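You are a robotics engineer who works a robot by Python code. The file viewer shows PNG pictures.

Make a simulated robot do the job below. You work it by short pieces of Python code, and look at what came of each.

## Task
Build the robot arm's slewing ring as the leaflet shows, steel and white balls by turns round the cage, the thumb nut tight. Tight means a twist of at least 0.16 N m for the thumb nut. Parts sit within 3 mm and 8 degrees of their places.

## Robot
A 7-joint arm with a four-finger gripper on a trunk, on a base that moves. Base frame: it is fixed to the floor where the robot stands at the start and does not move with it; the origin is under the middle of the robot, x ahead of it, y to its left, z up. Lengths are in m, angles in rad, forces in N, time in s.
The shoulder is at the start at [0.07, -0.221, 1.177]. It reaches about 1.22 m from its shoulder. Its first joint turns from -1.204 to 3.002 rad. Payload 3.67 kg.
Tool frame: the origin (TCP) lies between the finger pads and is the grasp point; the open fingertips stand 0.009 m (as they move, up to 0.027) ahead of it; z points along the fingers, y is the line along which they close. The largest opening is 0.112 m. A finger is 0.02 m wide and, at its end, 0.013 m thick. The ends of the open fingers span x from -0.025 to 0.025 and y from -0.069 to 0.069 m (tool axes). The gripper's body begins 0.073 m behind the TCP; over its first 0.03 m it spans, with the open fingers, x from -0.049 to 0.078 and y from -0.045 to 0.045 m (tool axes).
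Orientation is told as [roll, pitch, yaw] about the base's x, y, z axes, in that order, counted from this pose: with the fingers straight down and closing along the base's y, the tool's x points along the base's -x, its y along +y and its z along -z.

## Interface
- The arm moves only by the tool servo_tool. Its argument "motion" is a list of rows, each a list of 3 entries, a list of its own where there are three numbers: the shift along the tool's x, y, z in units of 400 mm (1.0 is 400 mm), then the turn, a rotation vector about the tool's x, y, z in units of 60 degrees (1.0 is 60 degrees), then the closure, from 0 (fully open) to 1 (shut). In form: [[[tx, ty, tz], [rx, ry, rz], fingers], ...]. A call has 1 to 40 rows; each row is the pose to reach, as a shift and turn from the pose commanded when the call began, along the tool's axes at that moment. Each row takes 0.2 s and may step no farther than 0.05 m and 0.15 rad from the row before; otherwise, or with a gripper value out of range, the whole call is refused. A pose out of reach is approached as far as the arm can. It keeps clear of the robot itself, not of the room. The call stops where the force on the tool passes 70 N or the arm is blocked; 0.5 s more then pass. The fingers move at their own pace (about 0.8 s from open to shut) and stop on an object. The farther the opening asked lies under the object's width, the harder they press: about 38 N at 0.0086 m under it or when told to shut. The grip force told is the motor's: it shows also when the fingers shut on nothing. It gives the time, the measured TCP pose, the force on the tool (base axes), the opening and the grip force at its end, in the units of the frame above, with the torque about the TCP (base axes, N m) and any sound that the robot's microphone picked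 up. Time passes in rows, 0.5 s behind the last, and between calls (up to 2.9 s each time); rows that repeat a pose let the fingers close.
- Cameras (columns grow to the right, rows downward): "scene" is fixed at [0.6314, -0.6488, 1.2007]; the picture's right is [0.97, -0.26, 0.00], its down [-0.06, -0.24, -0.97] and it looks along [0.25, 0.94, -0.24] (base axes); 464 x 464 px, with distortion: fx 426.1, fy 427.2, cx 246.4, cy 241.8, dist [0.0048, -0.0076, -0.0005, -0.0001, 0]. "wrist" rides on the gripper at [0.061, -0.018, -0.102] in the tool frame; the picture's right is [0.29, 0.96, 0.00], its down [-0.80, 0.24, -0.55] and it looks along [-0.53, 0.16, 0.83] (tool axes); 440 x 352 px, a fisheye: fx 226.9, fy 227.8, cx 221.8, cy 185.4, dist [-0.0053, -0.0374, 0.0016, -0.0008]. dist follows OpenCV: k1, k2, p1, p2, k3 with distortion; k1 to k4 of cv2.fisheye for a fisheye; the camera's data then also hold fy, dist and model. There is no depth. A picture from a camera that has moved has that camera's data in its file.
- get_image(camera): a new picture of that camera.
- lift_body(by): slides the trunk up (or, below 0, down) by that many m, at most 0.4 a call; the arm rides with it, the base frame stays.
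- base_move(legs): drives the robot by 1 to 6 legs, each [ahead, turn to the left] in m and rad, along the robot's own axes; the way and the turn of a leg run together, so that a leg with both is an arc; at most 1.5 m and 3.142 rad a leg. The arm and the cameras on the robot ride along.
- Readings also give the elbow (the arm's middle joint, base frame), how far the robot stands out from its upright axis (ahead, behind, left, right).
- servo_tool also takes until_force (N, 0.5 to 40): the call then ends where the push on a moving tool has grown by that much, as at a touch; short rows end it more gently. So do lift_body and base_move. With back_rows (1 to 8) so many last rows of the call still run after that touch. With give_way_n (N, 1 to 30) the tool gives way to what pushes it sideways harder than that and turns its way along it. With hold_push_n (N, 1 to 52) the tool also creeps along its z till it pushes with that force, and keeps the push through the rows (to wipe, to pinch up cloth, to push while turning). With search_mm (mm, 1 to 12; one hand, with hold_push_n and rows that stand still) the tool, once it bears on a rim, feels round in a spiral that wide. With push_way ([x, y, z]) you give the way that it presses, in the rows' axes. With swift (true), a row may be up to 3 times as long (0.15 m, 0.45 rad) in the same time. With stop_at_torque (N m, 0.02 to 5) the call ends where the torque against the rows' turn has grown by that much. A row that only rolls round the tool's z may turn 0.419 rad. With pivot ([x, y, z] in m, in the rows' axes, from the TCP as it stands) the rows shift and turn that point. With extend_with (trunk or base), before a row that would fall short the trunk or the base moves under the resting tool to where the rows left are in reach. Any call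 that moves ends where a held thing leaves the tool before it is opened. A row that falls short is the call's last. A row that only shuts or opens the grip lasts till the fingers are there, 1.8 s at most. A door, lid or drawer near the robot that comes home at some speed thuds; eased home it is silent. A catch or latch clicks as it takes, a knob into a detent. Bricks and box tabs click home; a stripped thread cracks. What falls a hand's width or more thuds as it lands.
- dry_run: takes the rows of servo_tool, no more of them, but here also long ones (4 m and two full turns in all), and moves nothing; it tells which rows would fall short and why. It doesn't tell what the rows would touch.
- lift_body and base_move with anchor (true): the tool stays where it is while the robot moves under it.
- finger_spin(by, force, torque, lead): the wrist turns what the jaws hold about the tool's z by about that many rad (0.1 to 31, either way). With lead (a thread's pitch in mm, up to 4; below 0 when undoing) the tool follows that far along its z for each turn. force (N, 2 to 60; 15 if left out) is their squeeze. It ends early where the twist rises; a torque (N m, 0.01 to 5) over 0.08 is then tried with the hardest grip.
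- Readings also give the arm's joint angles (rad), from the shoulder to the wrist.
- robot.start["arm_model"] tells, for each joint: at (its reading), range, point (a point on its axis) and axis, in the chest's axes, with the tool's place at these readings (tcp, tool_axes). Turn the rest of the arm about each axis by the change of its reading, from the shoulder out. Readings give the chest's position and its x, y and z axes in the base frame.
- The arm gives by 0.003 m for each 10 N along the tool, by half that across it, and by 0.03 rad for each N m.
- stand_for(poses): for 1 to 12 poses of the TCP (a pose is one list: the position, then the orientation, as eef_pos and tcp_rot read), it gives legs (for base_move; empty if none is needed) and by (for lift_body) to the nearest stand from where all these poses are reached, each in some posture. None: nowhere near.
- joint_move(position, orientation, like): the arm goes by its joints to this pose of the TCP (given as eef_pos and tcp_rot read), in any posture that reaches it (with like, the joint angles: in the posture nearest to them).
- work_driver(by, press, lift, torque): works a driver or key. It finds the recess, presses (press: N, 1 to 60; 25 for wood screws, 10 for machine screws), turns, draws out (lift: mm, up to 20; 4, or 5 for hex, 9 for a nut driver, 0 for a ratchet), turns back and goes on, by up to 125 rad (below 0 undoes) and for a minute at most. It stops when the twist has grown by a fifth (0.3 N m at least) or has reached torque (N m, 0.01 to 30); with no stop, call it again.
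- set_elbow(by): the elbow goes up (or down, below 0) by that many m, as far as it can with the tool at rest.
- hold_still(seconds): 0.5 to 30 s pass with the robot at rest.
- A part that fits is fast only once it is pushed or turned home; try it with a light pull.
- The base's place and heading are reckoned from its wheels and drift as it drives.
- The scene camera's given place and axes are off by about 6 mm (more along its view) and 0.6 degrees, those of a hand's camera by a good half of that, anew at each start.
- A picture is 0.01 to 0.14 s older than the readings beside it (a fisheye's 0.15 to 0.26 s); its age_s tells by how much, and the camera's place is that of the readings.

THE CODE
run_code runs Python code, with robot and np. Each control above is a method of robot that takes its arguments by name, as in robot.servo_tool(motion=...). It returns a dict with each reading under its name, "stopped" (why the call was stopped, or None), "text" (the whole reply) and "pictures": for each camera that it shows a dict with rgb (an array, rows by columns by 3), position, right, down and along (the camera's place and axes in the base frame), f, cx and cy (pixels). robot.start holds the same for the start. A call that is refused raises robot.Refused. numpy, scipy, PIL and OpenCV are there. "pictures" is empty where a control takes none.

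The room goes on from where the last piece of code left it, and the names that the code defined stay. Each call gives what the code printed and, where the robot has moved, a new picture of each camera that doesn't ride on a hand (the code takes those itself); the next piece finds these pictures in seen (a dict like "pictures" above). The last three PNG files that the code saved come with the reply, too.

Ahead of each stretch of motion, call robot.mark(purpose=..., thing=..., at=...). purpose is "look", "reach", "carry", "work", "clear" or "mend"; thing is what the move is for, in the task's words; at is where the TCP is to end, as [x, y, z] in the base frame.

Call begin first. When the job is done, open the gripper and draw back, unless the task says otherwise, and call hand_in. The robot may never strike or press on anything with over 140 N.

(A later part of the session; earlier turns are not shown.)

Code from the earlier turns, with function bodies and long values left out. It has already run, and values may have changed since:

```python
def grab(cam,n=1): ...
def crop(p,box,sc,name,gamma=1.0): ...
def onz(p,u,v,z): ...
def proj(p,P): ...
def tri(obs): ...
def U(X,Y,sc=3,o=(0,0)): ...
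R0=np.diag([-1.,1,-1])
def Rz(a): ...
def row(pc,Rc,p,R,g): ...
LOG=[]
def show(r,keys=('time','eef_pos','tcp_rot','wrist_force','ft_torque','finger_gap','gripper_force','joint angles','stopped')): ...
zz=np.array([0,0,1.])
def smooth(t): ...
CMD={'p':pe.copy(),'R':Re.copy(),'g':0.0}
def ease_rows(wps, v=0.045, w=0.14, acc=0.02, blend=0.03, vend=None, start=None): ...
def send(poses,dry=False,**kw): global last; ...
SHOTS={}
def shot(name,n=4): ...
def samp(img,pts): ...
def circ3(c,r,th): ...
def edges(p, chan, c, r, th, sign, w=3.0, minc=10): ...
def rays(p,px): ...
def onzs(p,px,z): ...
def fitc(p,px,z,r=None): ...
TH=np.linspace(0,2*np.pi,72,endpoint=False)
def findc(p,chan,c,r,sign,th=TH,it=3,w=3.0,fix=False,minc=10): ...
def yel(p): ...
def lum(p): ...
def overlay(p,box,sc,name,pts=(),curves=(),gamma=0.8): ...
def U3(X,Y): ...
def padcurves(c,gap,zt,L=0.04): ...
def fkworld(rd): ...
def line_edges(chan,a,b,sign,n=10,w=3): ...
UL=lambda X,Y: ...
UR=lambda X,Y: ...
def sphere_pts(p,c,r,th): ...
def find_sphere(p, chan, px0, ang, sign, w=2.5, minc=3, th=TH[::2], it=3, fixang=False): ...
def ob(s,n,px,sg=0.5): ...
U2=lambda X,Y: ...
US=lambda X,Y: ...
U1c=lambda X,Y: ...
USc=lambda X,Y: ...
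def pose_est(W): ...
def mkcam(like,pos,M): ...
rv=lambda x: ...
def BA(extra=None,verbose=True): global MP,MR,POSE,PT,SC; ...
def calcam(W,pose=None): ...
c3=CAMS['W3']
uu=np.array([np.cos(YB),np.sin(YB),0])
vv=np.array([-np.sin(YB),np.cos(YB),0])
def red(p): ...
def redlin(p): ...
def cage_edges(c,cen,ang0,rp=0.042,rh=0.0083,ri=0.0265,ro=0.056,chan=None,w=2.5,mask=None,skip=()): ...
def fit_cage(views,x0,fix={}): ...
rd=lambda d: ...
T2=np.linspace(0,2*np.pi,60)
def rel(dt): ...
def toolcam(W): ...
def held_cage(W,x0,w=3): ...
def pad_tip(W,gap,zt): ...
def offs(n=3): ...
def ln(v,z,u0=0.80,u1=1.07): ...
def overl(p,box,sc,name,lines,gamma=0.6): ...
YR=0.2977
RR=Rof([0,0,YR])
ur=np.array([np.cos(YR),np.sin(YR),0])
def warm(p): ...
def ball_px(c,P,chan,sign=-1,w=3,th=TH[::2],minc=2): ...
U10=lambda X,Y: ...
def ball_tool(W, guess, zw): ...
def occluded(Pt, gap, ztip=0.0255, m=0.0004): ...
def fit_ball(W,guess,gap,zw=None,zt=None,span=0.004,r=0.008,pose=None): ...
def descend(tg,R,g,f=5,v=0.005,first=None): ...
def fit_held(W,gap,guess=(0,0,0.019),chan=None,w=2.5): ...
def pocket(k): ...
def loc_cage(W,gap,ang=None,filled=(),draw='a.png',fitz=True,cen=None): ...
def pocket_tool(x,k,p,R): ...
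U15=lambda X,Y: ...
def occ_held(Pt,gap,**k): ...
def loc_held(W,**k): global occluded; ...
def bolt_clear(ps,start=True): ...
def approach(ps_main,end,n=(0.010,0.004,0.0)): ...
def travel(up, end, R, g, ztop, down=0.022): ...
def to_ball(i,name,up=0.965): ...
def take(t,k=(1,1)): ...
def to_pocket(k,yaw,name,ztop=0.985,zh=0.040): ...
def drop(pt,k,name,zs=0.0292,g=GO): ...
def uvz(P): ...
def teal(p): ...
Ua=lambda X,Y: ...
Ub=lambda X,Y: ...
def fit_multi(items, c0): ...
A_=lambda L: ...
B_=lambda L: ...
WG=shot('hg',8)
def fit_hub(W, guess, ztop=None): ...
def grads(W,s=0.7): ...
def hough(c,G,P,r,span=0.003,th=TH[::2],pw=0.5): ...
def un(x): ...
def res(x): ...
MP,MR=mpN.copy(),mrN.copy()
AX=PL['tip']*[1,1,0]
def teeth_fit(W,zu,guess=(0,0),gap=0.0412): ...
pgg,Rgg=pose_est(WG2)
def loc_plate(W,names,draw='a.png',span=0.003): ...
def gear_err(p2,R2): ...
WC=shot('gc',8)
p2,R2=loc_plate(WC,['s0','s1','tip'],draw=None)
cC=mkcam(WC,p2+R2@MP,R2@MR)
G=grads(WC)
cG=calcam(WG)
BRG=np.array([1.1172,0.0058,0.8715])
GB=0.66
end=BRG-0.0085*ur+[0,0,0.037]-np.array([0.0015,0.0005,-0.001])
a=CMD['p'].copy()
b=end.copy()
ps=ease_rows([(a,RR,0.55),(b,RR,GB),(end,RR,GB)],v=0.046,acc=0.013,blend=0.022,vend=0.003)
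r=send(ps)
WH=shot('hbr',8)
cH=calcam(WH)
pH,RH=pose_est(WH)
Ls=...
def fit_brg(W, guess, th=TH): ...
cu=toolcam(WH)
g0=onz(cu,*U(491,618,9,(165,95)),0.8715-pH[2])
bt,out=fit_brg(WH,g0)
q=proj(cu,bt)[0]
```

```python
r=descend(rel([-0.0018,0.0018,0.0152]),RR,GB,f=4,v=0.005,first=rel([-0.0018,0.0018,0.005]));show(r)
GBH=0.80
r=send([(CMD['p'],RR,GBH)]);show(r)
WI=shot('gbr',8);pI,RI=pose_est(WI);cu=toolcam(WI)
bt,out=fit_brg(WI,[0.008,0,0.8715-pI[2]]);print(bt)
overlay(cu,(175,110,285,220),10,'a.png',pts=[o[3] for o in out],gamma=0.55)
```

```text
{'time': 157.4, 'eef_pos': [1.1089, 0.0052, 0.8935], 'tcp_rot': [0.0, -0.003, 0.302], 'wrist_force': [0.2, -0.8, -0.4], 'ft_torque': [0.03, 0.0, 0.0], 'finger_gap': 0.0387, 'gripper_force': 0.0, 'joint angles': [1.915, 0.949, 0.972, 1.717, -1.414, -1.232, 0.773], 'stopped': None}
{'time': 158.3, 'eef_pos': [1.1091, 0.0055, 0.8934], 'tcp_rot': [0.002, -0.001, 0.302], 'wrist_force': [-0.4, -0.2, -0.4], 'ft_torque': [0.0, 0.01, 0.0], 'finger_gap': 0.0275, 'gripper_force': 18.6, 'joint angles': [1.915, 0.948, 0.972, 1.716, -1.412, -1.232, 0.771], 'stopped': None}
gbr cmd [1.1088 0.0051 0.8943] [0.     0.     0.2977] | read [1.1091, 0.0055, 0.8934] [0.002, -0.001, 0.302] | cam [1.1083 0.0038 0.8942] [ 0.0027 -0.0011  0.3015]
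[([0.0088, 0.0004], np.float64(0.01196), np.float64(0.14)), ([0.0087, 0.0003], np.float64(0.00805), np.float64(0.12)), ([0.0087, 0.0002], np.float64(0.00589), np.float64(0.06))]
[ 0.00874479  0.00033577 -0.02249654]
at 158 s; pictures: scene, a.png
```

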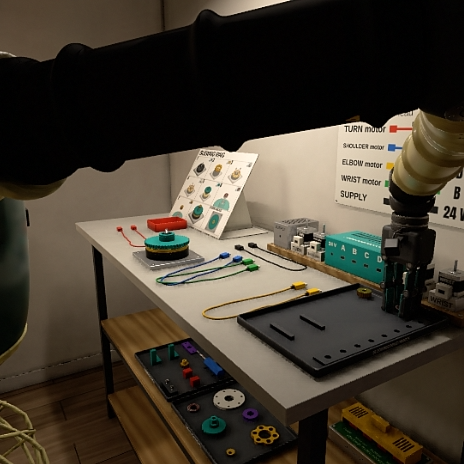

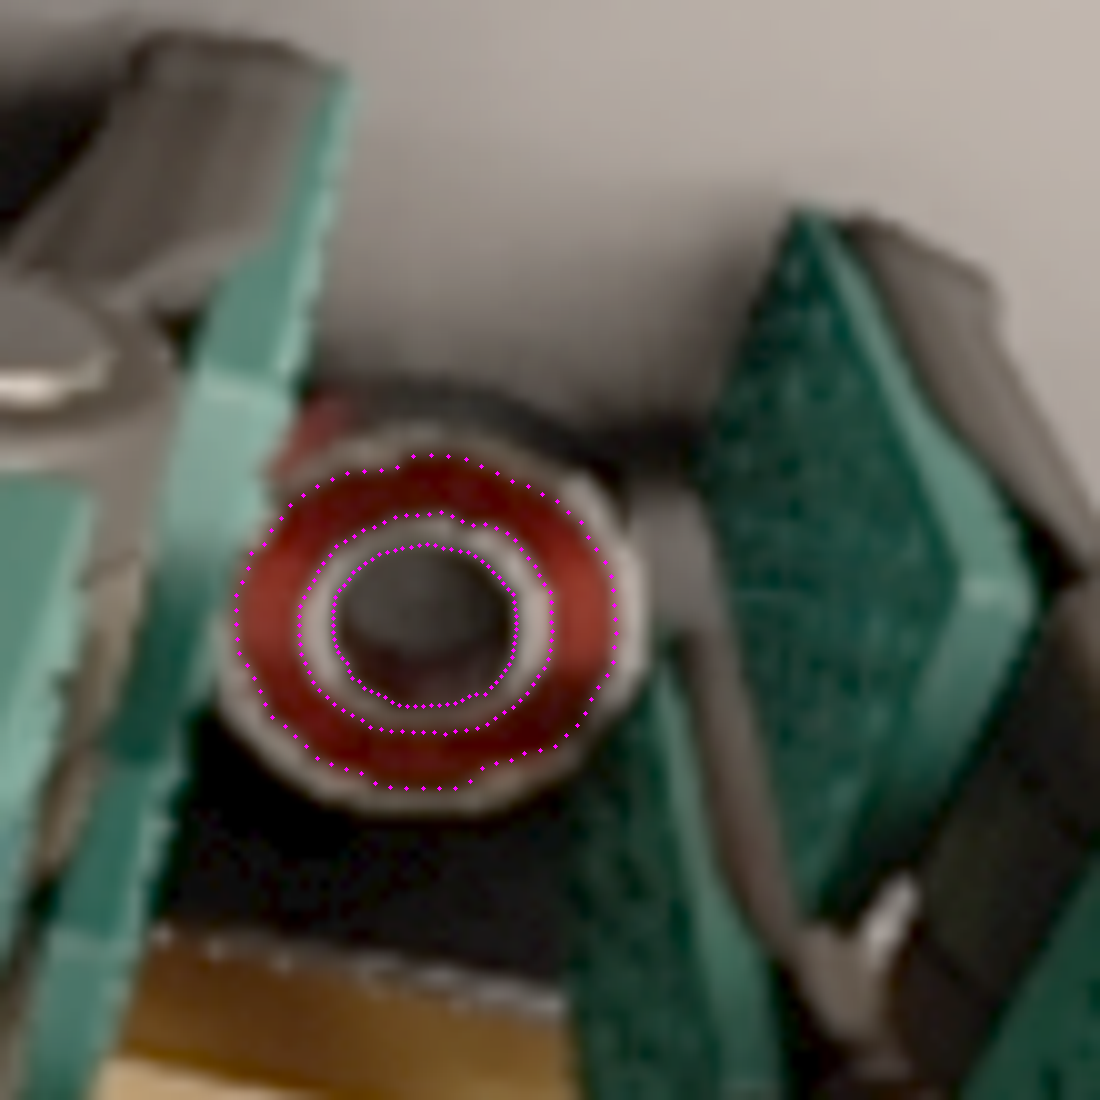

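```python
BH=np.array([0.0083,0.0001,0])
end=AX-Rz(YR)@BH+[0,0,0.9785]-np.array([0.0009,0.0006,-0.0003])
a=CMD['p'].copy();a[2]=0.96;b=end.copy();b[2]=1.003
ps=ease_rows([(a,RR,GBH),(b,RR,GBH),(end,RR,GBH)],v=0.044,acc=0.012,blend=0.022,vend=0.003)
print([(np.linalg.norm((p_-AX)[:2]).round(3),p_[2].round(3)) for p_,_,_ in ps[-7:]])
robot.mark(purpose='carry',thing='bearing',at=[float(end[0]),float(end[1]),0.958])
r=send(ps);show(r)
WJ=shot('ba',8);p2,R2=loc_plate(WJ,['s0','s1'],draw='b.png')
bt,out=fit_brg(WJ,[0.0083,0,-0.0215]);print(bt)
print('move needed',AX[:2]-(p2+R2@R0@(bt-[0,0,0.008]))[:2])
cJ=mkcam(WJ,p2+R2@MP,R2@MR)
overlay(cJ,(175,100,285,220),10,'a.png',pts=[o[3] for o in out],curves=[proj(cJ,circ3(AX+[0,0,z],r_,T2)) for z,r_ in[(0.9315,0.021),(0.9315,0.0143),(0.9439,0.0032)]],gamma=0.55)
```

```text
[(np.float64(0.097), np.float64(0.996)), (np.float64(0.059), np.float64(0.999)), (np.float64(0.028), np.float64(1.001)), (np.float64(0.009), np.float64(1.002)), (np.float64(0.009), np.float64(0.992)), (np.float64(0.009), np.float64(0.982)), (np.float64(0.009), np.float64(0.979))]
{'time': 163.0, 'eef_pos': [0.7064, 0.4806, 0.9789], 'tcp_rot': [0.0, -0.001, 0.302], 'wrist_force': [0.4, 0.7, -0.6], 'ft_torque': [0.03, 0.02, 0.02], 'finger_gap': 0.0275, 'gripper_force': 19.3, 'joint angles': [1.958, 0.073, 1.234, 1.819, -1.248, -1.197, 1.707], 'stopped': None}
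ba cmd [0.7041 0.4818 0.9788] [0.     0.     0.2977] | read [0.7064, 0.4806, 0.9789] [0.0, -0.001, 0.302] | cam [0.7049 0.4809 0.9787] [ 1.000e-04 -1.600e-03  3.016e-01]
pose fix [ 0.0005  0.001   0.0007  0.      0.0001 -0.0013] res [-0.5 -0.9  0.4  1. ] tcp [0.7057 0.4825 0.9795] [ 0.0006 -0.0012  0.3016]
[([0.0085, 0.0002], np.float64(0.01201), np.float64(0.19)), ([0.0082, 0.0002], np.float64(0.00796), np.float64(0.07)), ([0.0088, 0.0001], np.float64(0.00627), np.float64(0.08))]
[ 0.00837946  0.00018484 -0.0215    ]
move needed [-0.00076423 -0.00017869]
at 163 s; pictures: scene, b.png, a.png
```

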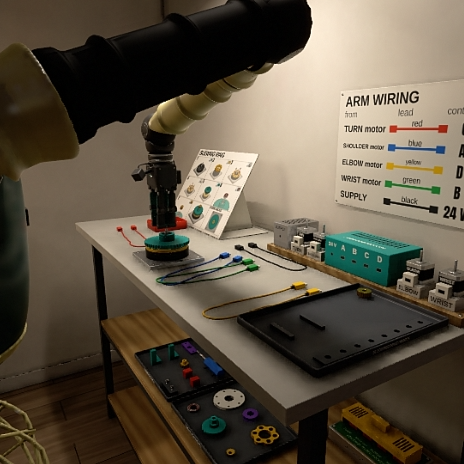

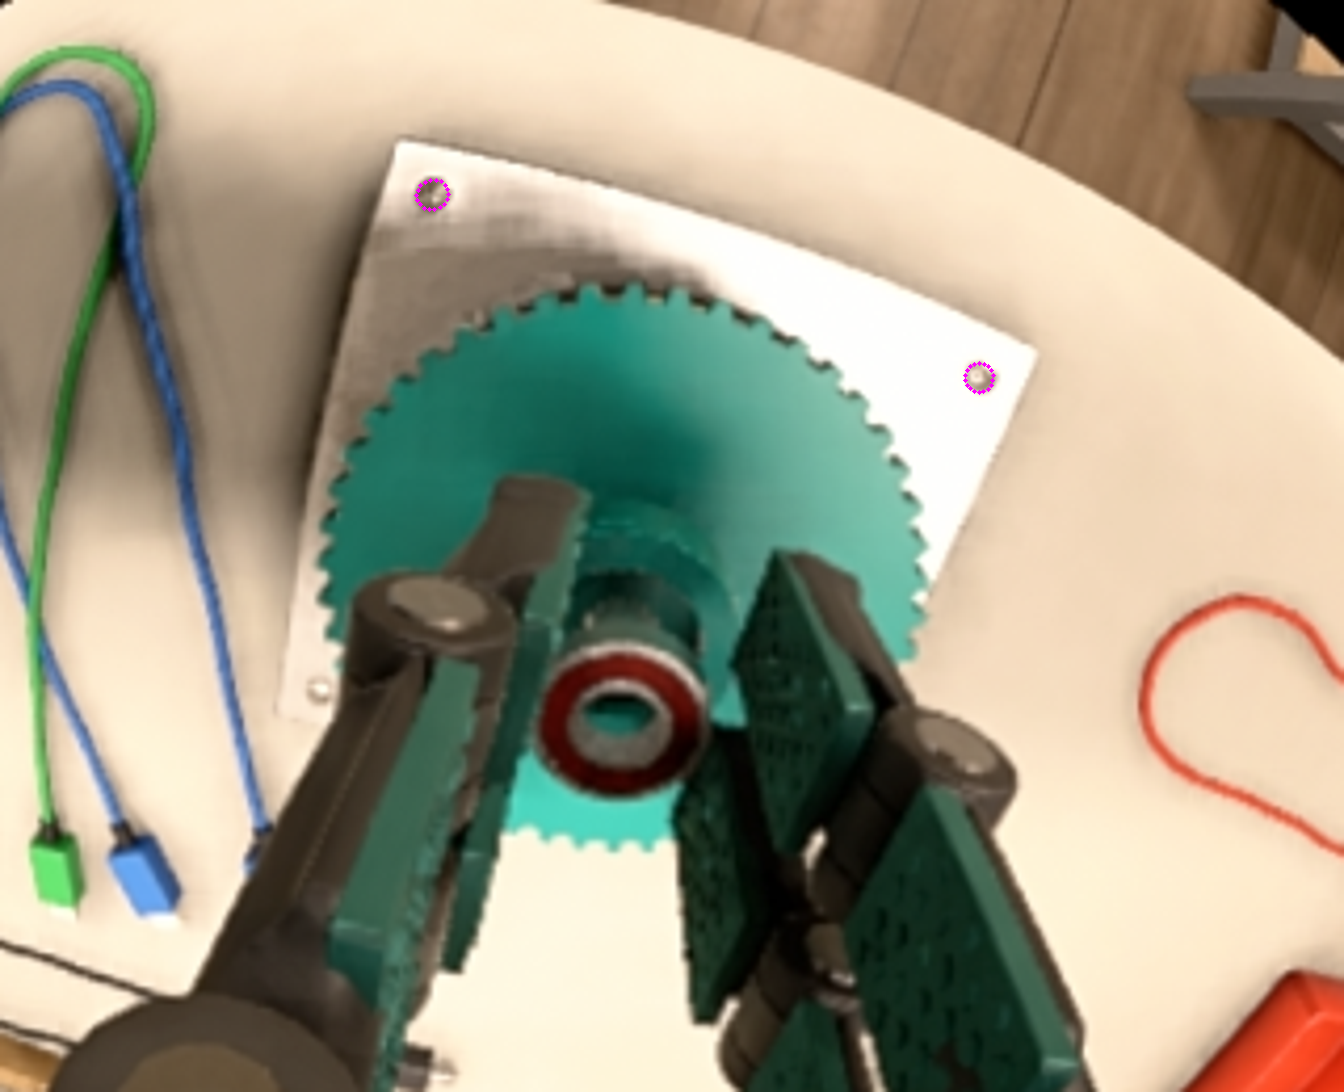

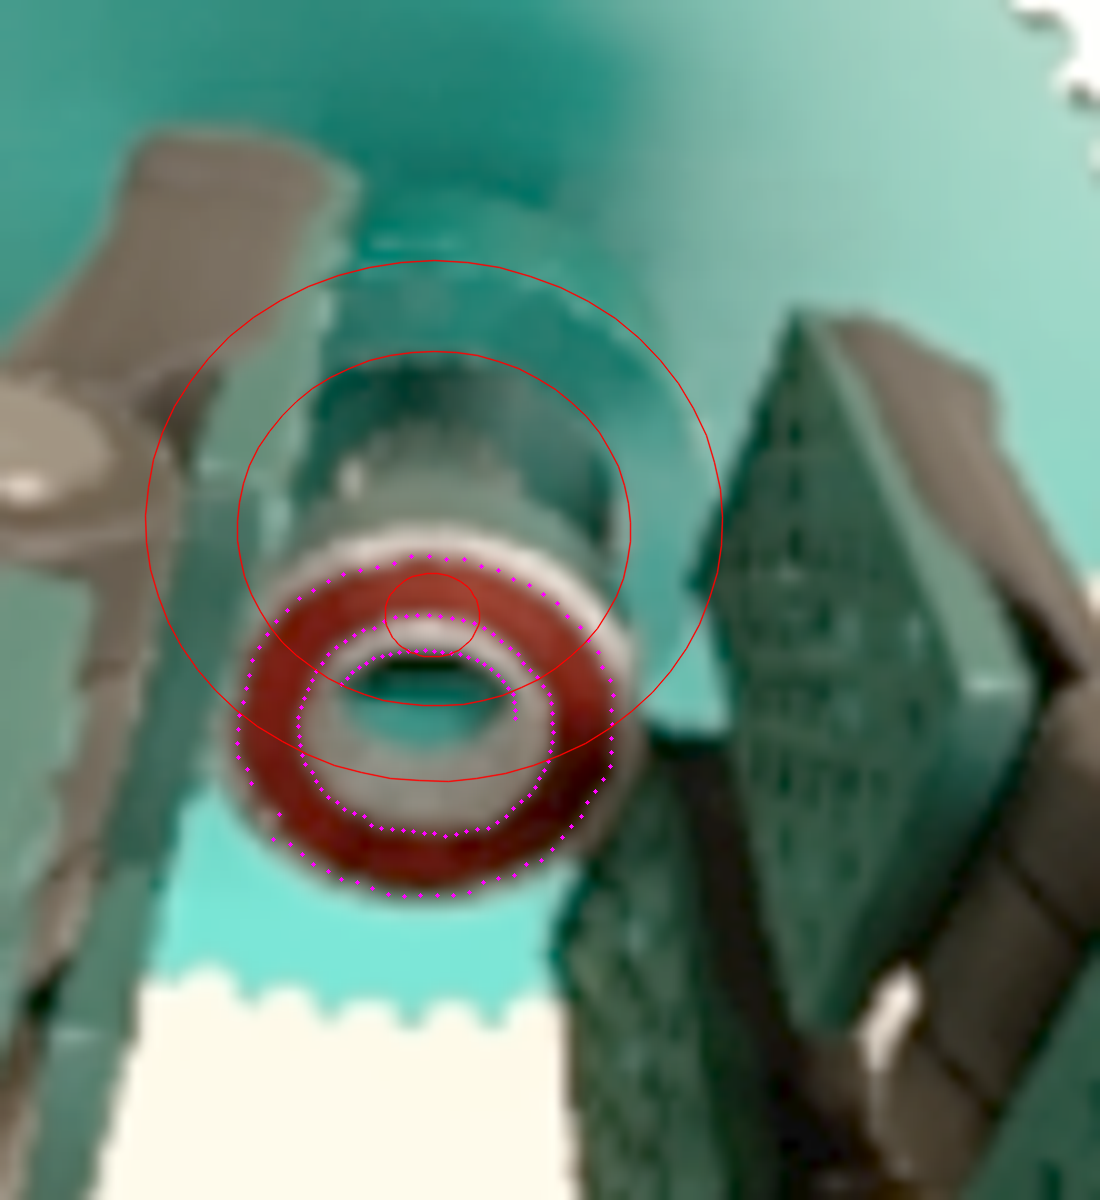

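```python
tg=CMD['p']+[-0.0004,-0.0003,0];tg[2]=0.9665
r=descend(tg,RR,GBH,f=4,v=0.005,first=np.array([tg[0],tg[1],0.976]));show(r)
WK=shot('bb',8);p2,R2=loc_plate(WK,['s0','s1'],draw=None)
bt,out=fit_brg(WK,[0.0083,0,-0.0215])
print('move needed by screws',AX[:2]-(p2+R2@R0@(bt-[0,0,0.008]))[:2])
cu=toolcam(WK);ztip=0.9439-p2[2]
q,s_,a=hough(cu,grads(WK),[0.0083,0,ztip],0.0032,span=0.002);print('tip',onz(cu,*q,ztip).round(4),'bearing',bt.round(4))
overlay(cu,(185,140,255,205),16,'a.png',pts=[o[3] for o in out[:2]]+[a],gamma=0.7)
```

```text
{'time': 164.6, 'eef_pos': [0.7033, 0.4808, 0.9658], 'tcp_rot': [0.0, -0.001, 0.302], 'wrist_force': [0.3, -0.1, -0.1], 'ft_torque': [0.01, -0.01, 0.02], 'finger_gap': 0.0275, 'gripper_force': 18.3, 'joint angles': [1.951, 0.066, 1.216, 1.822, -1.26, -1.178, 1.716], 'stopped': None}
bb cmd [0.7037 0.4815 0.9665] [0.     0.     0.2977] | read [0.7033, 0.4808, 0.9658] [0.0, -0.001, 0.302] | cam [0.7039 0.4813 0.9659] [ 0.0017 -0.0017  0.3012]
pose fix [ 0.0002  0.0011  0.0013  0.      0.0001 -0.0006] res [-1.  -0.6  1.   0.8] tcp [0.7038 0.4827 0.967 ] [ 0.0009 -0.0015  0.3015]
[([0.0084, 0.0002], np.float64(0.01195), np.float64(0.14)), ([0.0083, 0.0002], np.float64(0.00799), np.float64(0.07)), ([0.0081, 0.0003], np.float64(0.00563), np.float64(0.13))]
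move needed by screws [ 0.00112953 -0.00037631]
tip [ 0.0092 -0.     -0.0231] bearing [ 0.0083  0.0002 -0.0215]
at 165 s; pictures: scene, a.png
```

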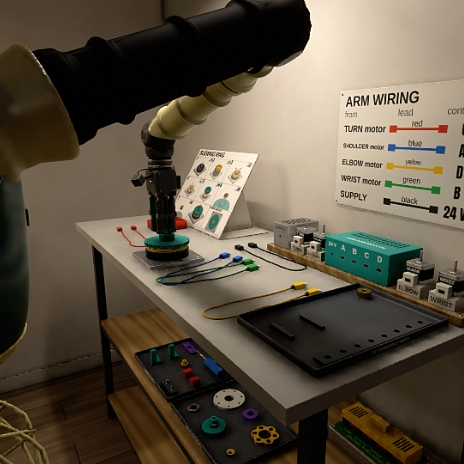

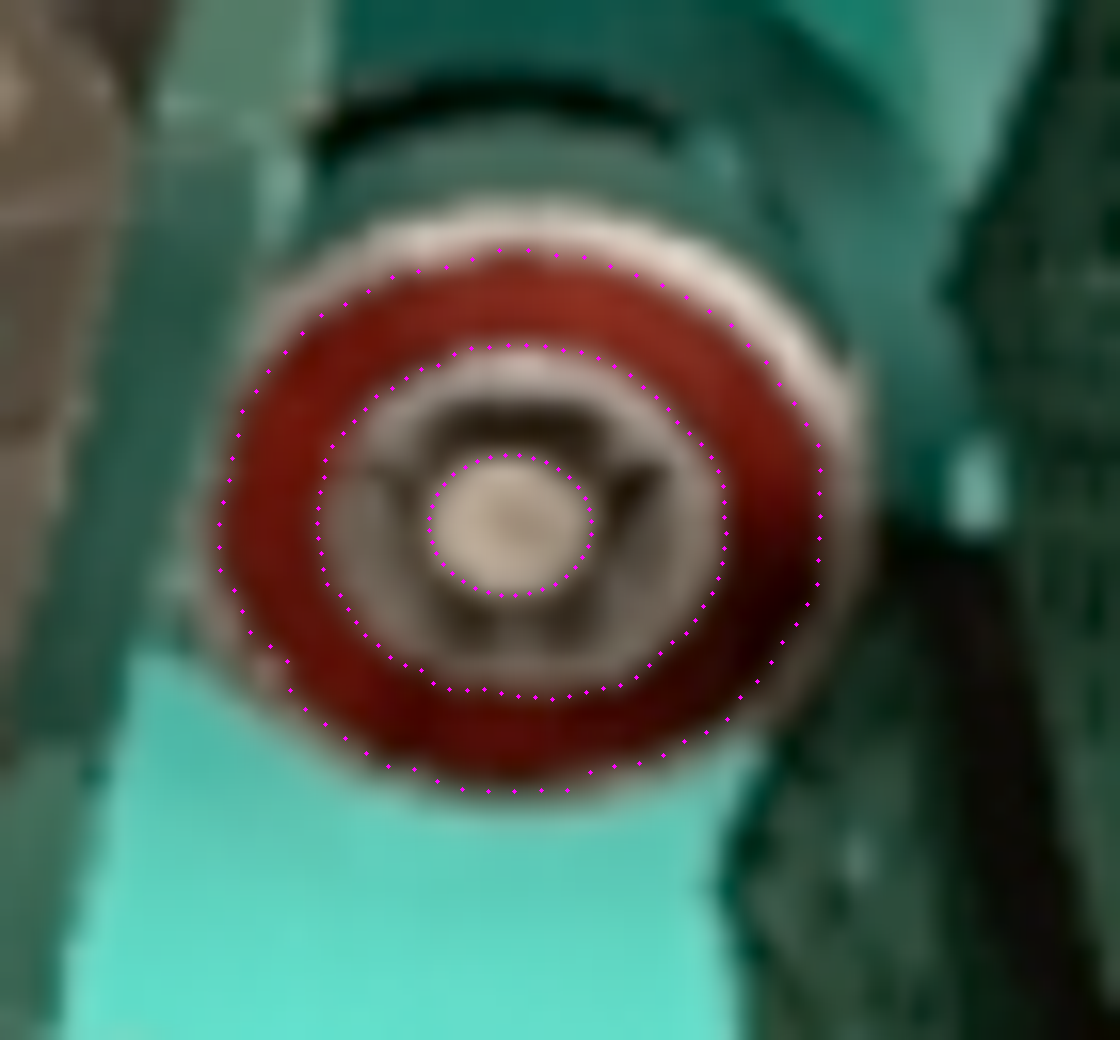

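```python
tg=rel([-0.0005,-0.0003,0.0125])
r=descend(tg,RR,GBH,f=5,v=0.003,first=rel([-0.0005,-0.0003,0.001]));print(r['text'])
WL=shot('bc',8);p2,R2=loc_plate(WL,['s0','s1'],draw=None)
bt,out=fit_brg(WL,[0.0083,0,-0.0215])
cu=toolcam(WL);ztip=0.9439-pose_est(WL)[0][2]
q,s_,a=hough(cu,grads(WL),[0.0083,0,ztip],0.0032,span=0.002);print('tip',onz(cu,*q,ztip).round(4),'bearing',bt.round(4))
overlay(cu,(175,120,275,215),12,'a.png',pts=[a],gamma=0.6)
crop(grab('scene',6),(140,210,195,262),18,'b.png',0.5)
```

```text
STOPPED: stopped in row 3: the force on the tool changed by as much as was asked; the commanded pose now lies on the row's line, as far along as the tool got
time: 165.6
eef_pos: [0.7043, 0.4804, 0.9642]
tcp_rot: [0.002, -0.001, 0.302]
wrist_force: [-0.3, -0.8, 0.7]
ft_torque: [0.01, 0.03, 0.01]
finger_gap: 0.0275
gripper_force: 18.6
joint angles: [1.953, 0.066, 1.211, 1.822, -1.26, -1.173, 1.714]
elbow: [0.8671, 0.0622, 1.3627]
joints allow a turn about the tool's z of: [1.745, -4.712]
trunk travel left (down, up): [-0.626, 0.214]
robot x, y, heading: [0.2664, 0.0545, 0.389]
stands out: [0.655, 0.28, 0.3, 0.305]
chest position: [0.2644, 0.0536, 1.178]
chest axes: [[0.9239, 0.3826, -0.0001], [-0.3826, 0.9239, 0.0001], [0.0001, -0.0001, 1.0]]
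stopped in row 3: the force on the tool changed by as much as was asked; the commanded pose now lies on the row's line, as far along as the tool got
bc cmd [0.7043 0.4814 0.9645] [0.     0.     0.2977] | read [0.7043, 0.4804, 0.9642] [0.002, -0.001, 0.302] | cam [0.7044 0.4808 0.9619] [ 0.0012 -0.002   0.3031]
pose fix [-0.0001  0.0002  0.0009  0.      0.0001 -0.0014] res [-0.5 -0.9  0.4  1. ] tcp [0.7045 0.4812 0.9643] [ 0.0015 -0.0021  0.3014]
[([0.0084, 0.0002], np.float64(0.01197), np.float64(0.14)), ([0.0084, 0.0002], np.float64(0.00804), np.float64(0.07)), ([0.008, 0.0002], np.float64(0.0057), np.float64(0.19))]
tip [ 0.0087  0.0013 -0.0195] bearing [ 0.0084  0.0002 -0.0215]
at 166 s; pictures: scene, a.png, b.png
```

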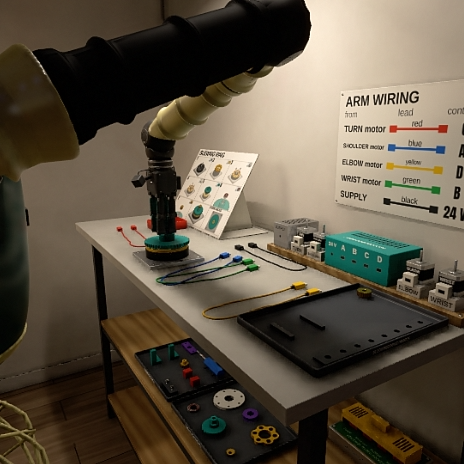

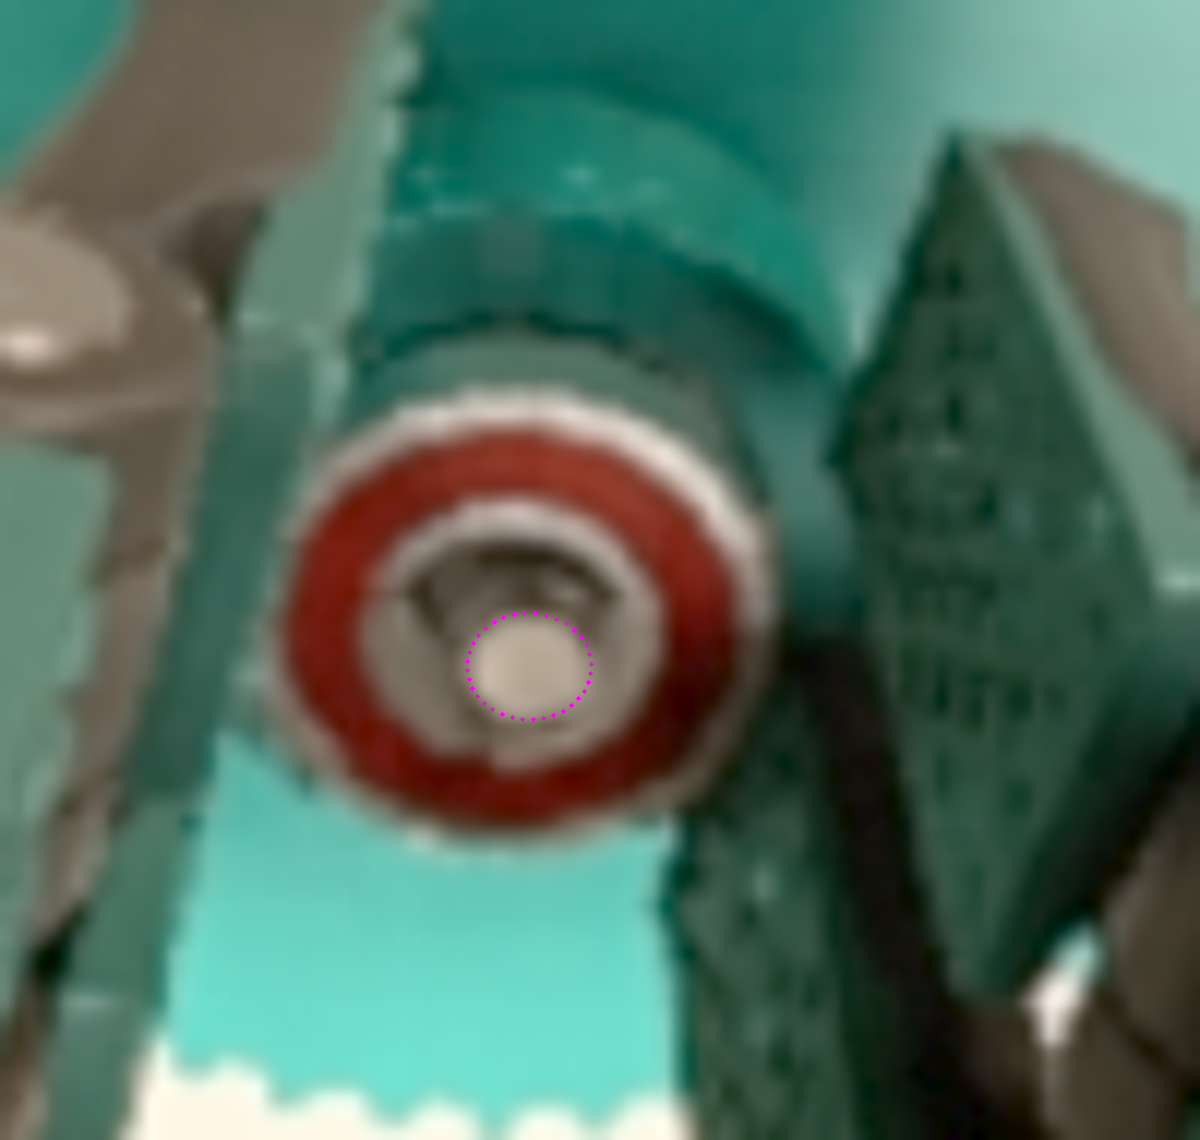

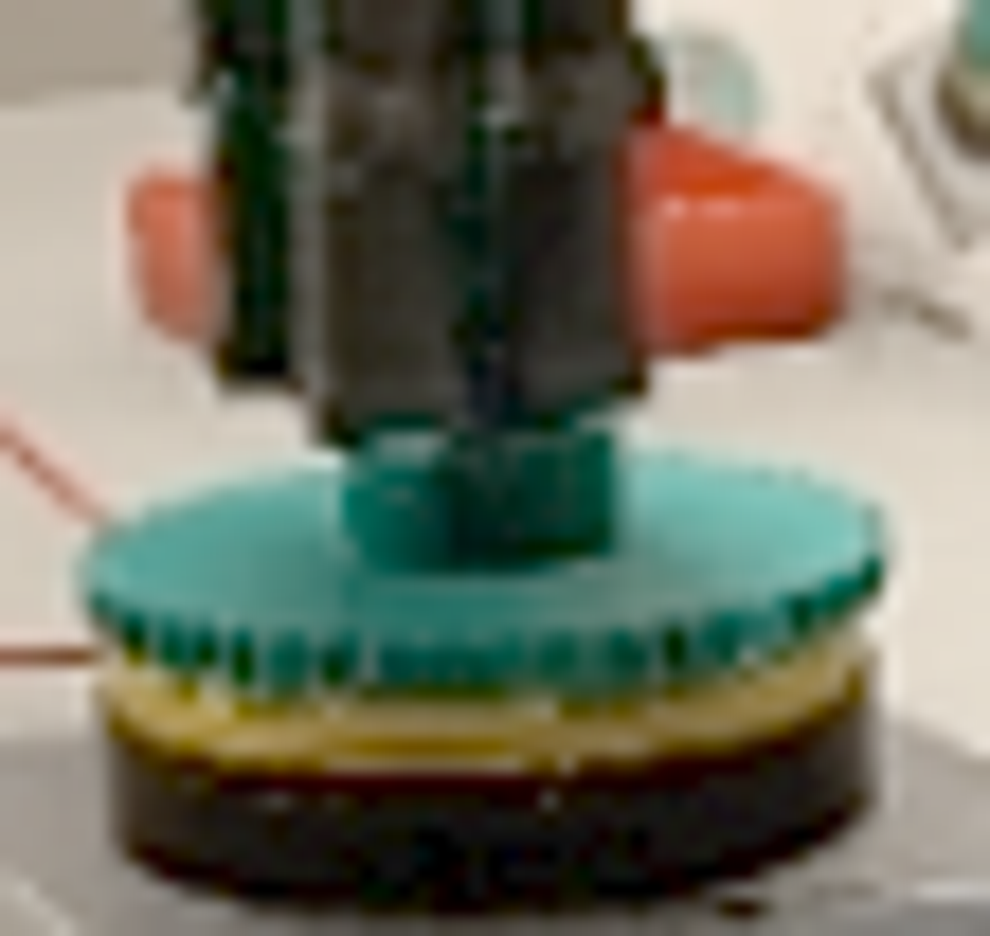

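```python
def tip_err(name):
    W=shot(name,6);bt,out=fit_brg(W,[0.0083,0,-0.0215]);cu=toolcam(W);zt=0.9439-(pose_est(W)[0][2]*2+CMD['p'][2]-0.0005)/3
    q,s_,a=hough(cu,grads(W),[0.0083,0,zt],0.0032,span=0.002);t=onz(cu,*q,zt);print('tip',t.round(4),'bearing',bt.round(4),'err',(t-bt)[:2].round(4))
    overlay(cu,(175,120,275,215),10,'a.png',pts=[a],gamma=0.6);return (t-bt)[:2]
r=send([(rel([-0.0002,0.0008,-0.0002]),RR,GBH)]);show(r)
e=tip_err('bd')
```

```text
{'time': 166.1, 'eef_pos': [0.7048, 0.4823, 0.9631], 'tcp_rot': [0.0, -0.001, 0.302], 'wrist_force': [0.6, -0.4, -0.4], 'ft_torque': [0.0, -0.01, 0.03], 'finger_gap': 0.0275, 'gripper_force': 18.5, 'joint angles': [1.951, 0.065, 1.211, 1.82, -1.258, -1.175, 1.712], 'stopped': None}
bd cmd [0.7042 0.4822 0.9647] [0.     0.     0.2977] | read [0.7048, 0.4823, 0.9631] [0.0, -0.001, 0.302] | cam [0.706  0.4815 0.9626] [ 0.0012 -0.0021  0.3015]
[([0.0083, 0.0002], np.float64(0.01195), np.float64(0.15)), ([0.0084, 0.0002], np.float64(0.00804), np.float64(0.08)), ([0.008, 0.0001], np.float64(0.00564), np.float64(0.21))]
tip [ 0.0087  0.0013 -0.0195] bearing [ 0.0084  0.0002 -0.0215] err [0.0003 0.0011]
at 166 s; pictures: scene, a.png
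```

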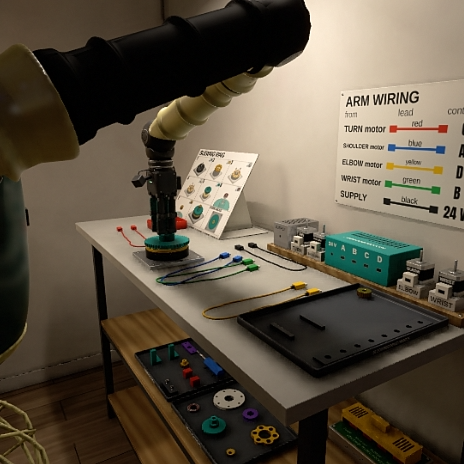

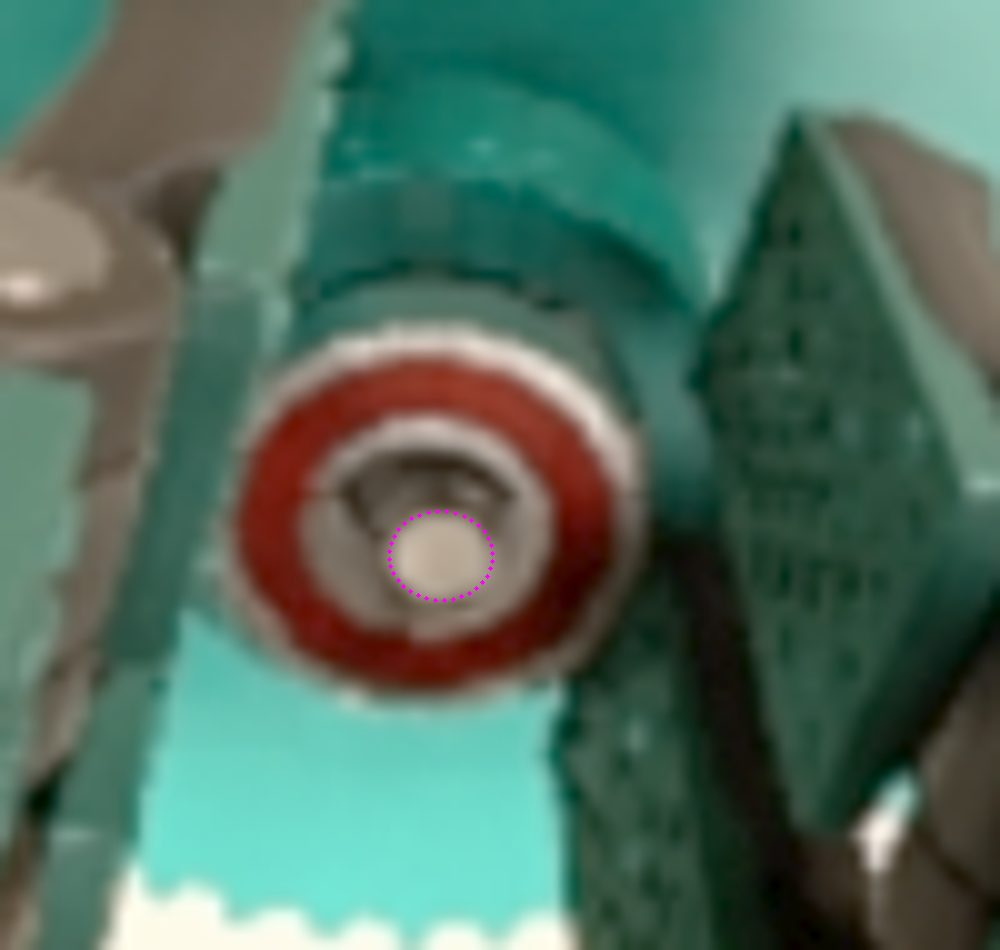

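```python
rows=[row(CMD['p'],CMD['R'],CMD['p'],CMD['R'],GBH)]*5
r=robot.servo_tool(motion=rows,hold_push_n=8,search_mm=2.5);last=r;print(r['text'])
pe_=(np.array(r['eef_pos'])+fkworld(r)[0])/2
CMD['p']=pe_-np.array([0.0005,0.0,-0.0003]);LOG.append((dict(CMD),{k:v for k,v in r.items() if k!='pictures'}))
e=tip_err('be')
crop(grab('scene',6),(140,210,195,262),18,'b.png',0.5)
```

```text
time: 173.2
eef_pos: [0.7052, 0.4823, 0.9594]
tcp_rot: [0.01, -0.011, 0.281]
wrist_force: [-0.1, 2.6, 0.8]
mean force: [-0.58, 0.53, 6.94]
ft_torque: [0.05, 0.0, 0.04]
finger_gap: 0.0275
gripper_force: 18.1
joint angles: [1.969, 0.059, 1.189, 1.829, -1.258, -1.138, 1.737]
elbow: [0.8603, 0.0651, 1.3665]
joints allow a turn about the tool's z of: [1.745, -4.712]
the tool went since the first touch: [-0.0003, -0.0003, -0.0008]
trunk travel left (down, up): [-0.626, 0.214]
robot x, y, heading: [0.2663, 0.0545, 0.389]
stands out: [0.653, 0.28, 0.3, 0.304]
chest position: [0.2644, 0.054, 1.178]
chest axes: [[0.9241, 0.3822, -0.0002], [-0.3822, 0.9241, -0.0002], [0.0002, 0.0002, 1.0]]
stopped in row 5: it sank and bears again, or is held from two sides; the commanded pose is now the measured one
be cmd [0.7041 0.4823 0.9598] [0.     0.     0.2977] | read [0.7052, 0.4823, 0.9594] [0.01, -0.011, 0.281] | cam [0.7048 0.4813 0.9593] [ 0.0114 -0.0098  0.2781]
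[([0.0087, 0.0001], np.float64(0.01181), np.float64(0.11)), ([0.0088, 0.0002], np.float64(0.00797), np.float64(0.11)), ([0.008, 0.0001], np.float64(0.00541), np.float64(0.15))]
tip [ 0.0085  0.0007 -0.0156] bearing [ 0.0088  0.0002 -0.0215] err [-0.0003  0.0005]
at 173 s; pictures: scene, a.png, b.png
```

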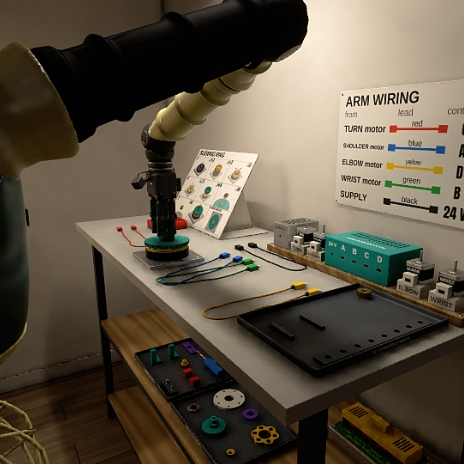

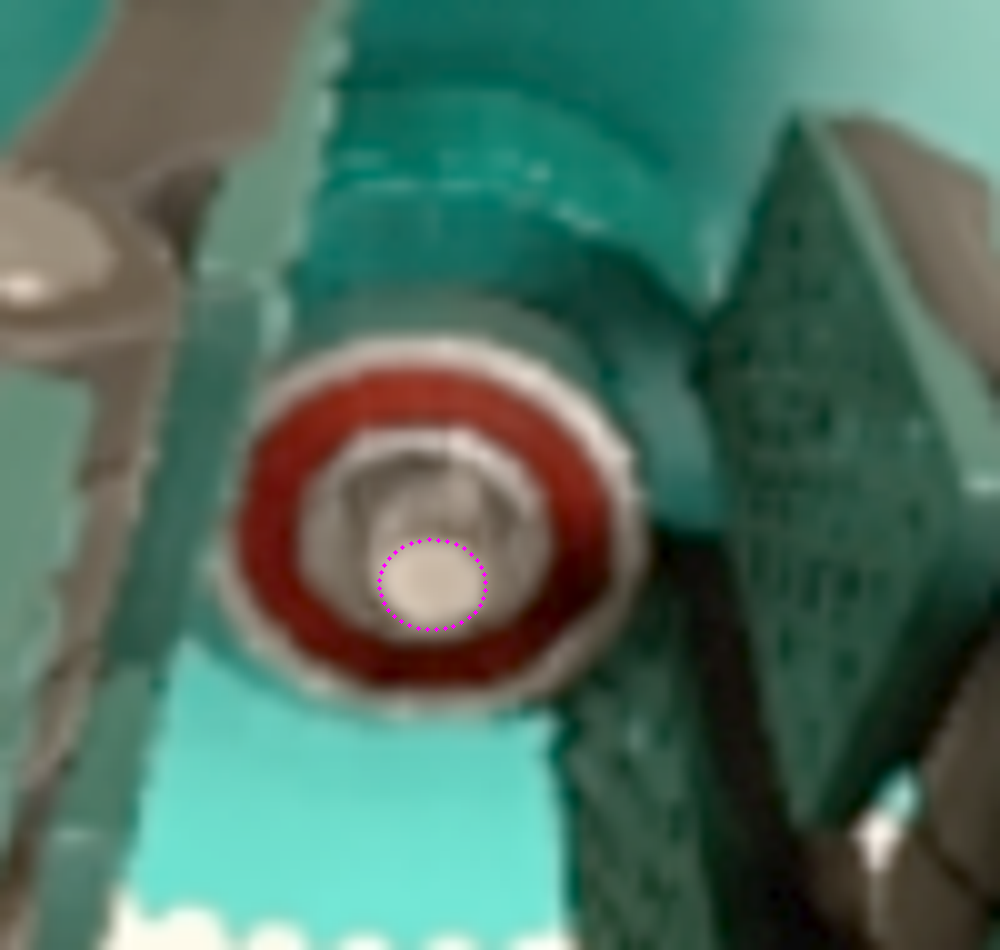

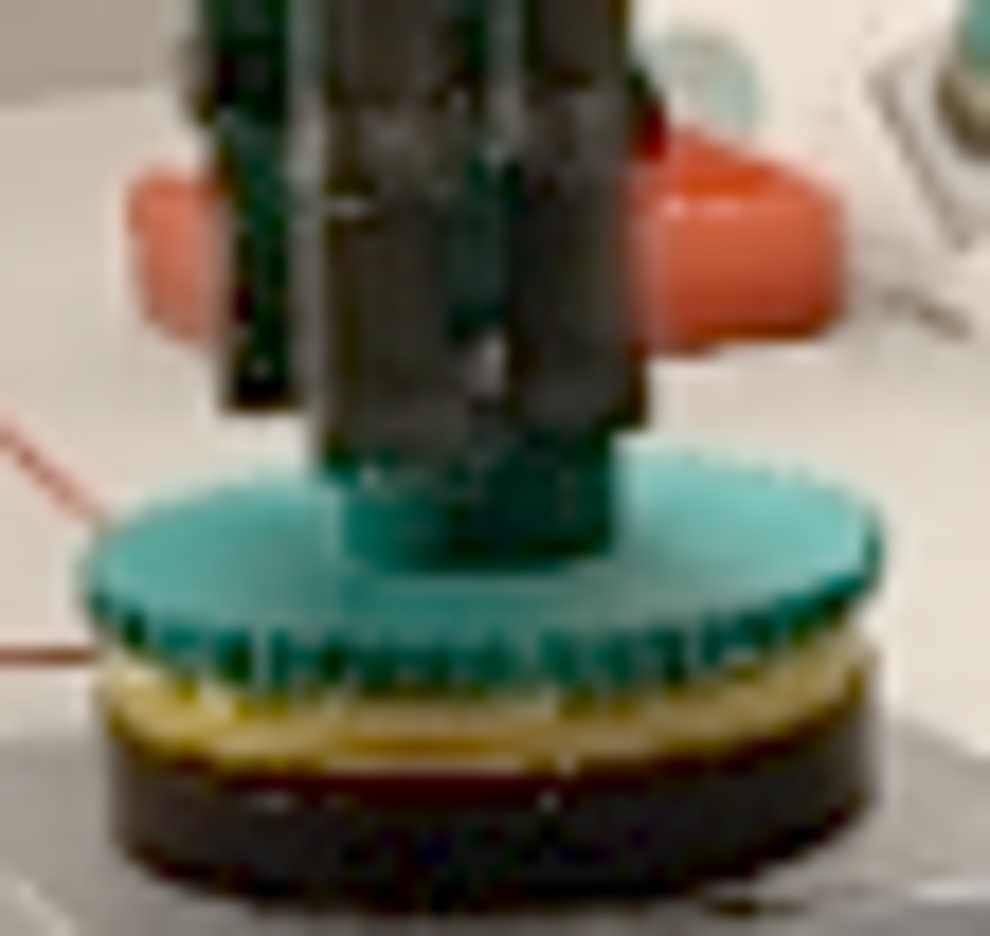

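```python
pe_,Re_=pose_est(SHOTS['be']);CMD.update(p=pe_.copy(),R=Re_.copy(),g=GBH)
robot.mark(purpose='clear',thing='bearing',at=list(map(float,CMD['p']+[0,0,0.04])))
r=send([(CMD['p'],CMD['R'],GB)]);print(r['text'])
WM=shot('bf',8);p2,R2=loc_plate(WM,['s0','s1','tip'],draw=None);cM=mkcam(WM,p2+R2@MP,R2@MR)
def brg_world(c,z0=0.936):
    g=np.sqrt(c['f32'][...,1]/255)*255
    c_,r2,e,px=findc(c,g,AX+[0,0,z0],0.0119,1,w=4,minc=5)
    for z in (z0-0.002,z0,z0+0.002):
        cc_,rr_,e=fitc(c,px,z);print(z,(cc_-AX)[:2].round(4),round(rr_,5),round(e,2))
    return px
px=brg_world(cM)
overlay(cM,(175,120,275,215),12,'a.png',pts=[px],curves=[proj(cM,circ3(AX+[0,0,z],r_,T2)) for z,r_ in[(0.9315,0.021),(0.9315,0.0143)]],gamma=0.6)
crop(grab('scene',6),(140,210,195,262),18,'b.png',0.5)
```

```text
time: 173.7
eef_pos: [0.7051, 0.4805, 0.959]
tcp_rot: [0.012, -0.011, 0.281]
wrist_force: [-0.3, 0.1, 0.3]
mean force: [-0.14, 1.1, 0.52]
ft_torque: [0.0, 0.0, 0.04]
finger_gap: 0.0385
gripper_force: 0.4
joint angles: [1.97, 0.061, 1.187, 1.831, -1.26, -1.136, 1.738]
elbow: [0.8599, 0.0637, 1.3666]
joints allow a turn about the tool's z of: [1.745, -4.712]
trunk travel left (down, up): [-0.626, 0.214]
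robot x, y, heading: [0.2663, 0.0545, 0.389]
stands out: [0.653, 0.28, 0.3, 0.304]
chest position: [0.2645, 0.0537, 1.1781]
chest axes: [[0.924, 0.3824, -0.0002], [-0.3824, 0.924, 0.0001], [0.0003, 0.0, 1.0]]
bf cmd [0.7047 0.4822 0.9596] [ 0.0109 -0.0105  0.2808] | read [0.7051, 0.4805, 0.959] [0.012, -0.011, 0.281] | cam [0.7052 0.4806 0.9604] [ 0.0134 -0.0112  0.2809]
pose fix [-0.0003 -0.0002 -0.0004  0.0004 -0.0002  0.001 ] res [-2.   1.7  2.3  1.4  0.  -2.3] tcp [0.7049 0.4807 0.9594] [ 0.0129 -0.0119  0.2825]
0.934 [0.0021 0.0006] 0.01202 0.43
0.936 [ 0.0011 -0.    ] 0.01183 0.43
0.9380000000000001 [ 0.0001 -0.0007] 0.01164 0.42
at 174 s; pictures: scene, a.png, b.png
```

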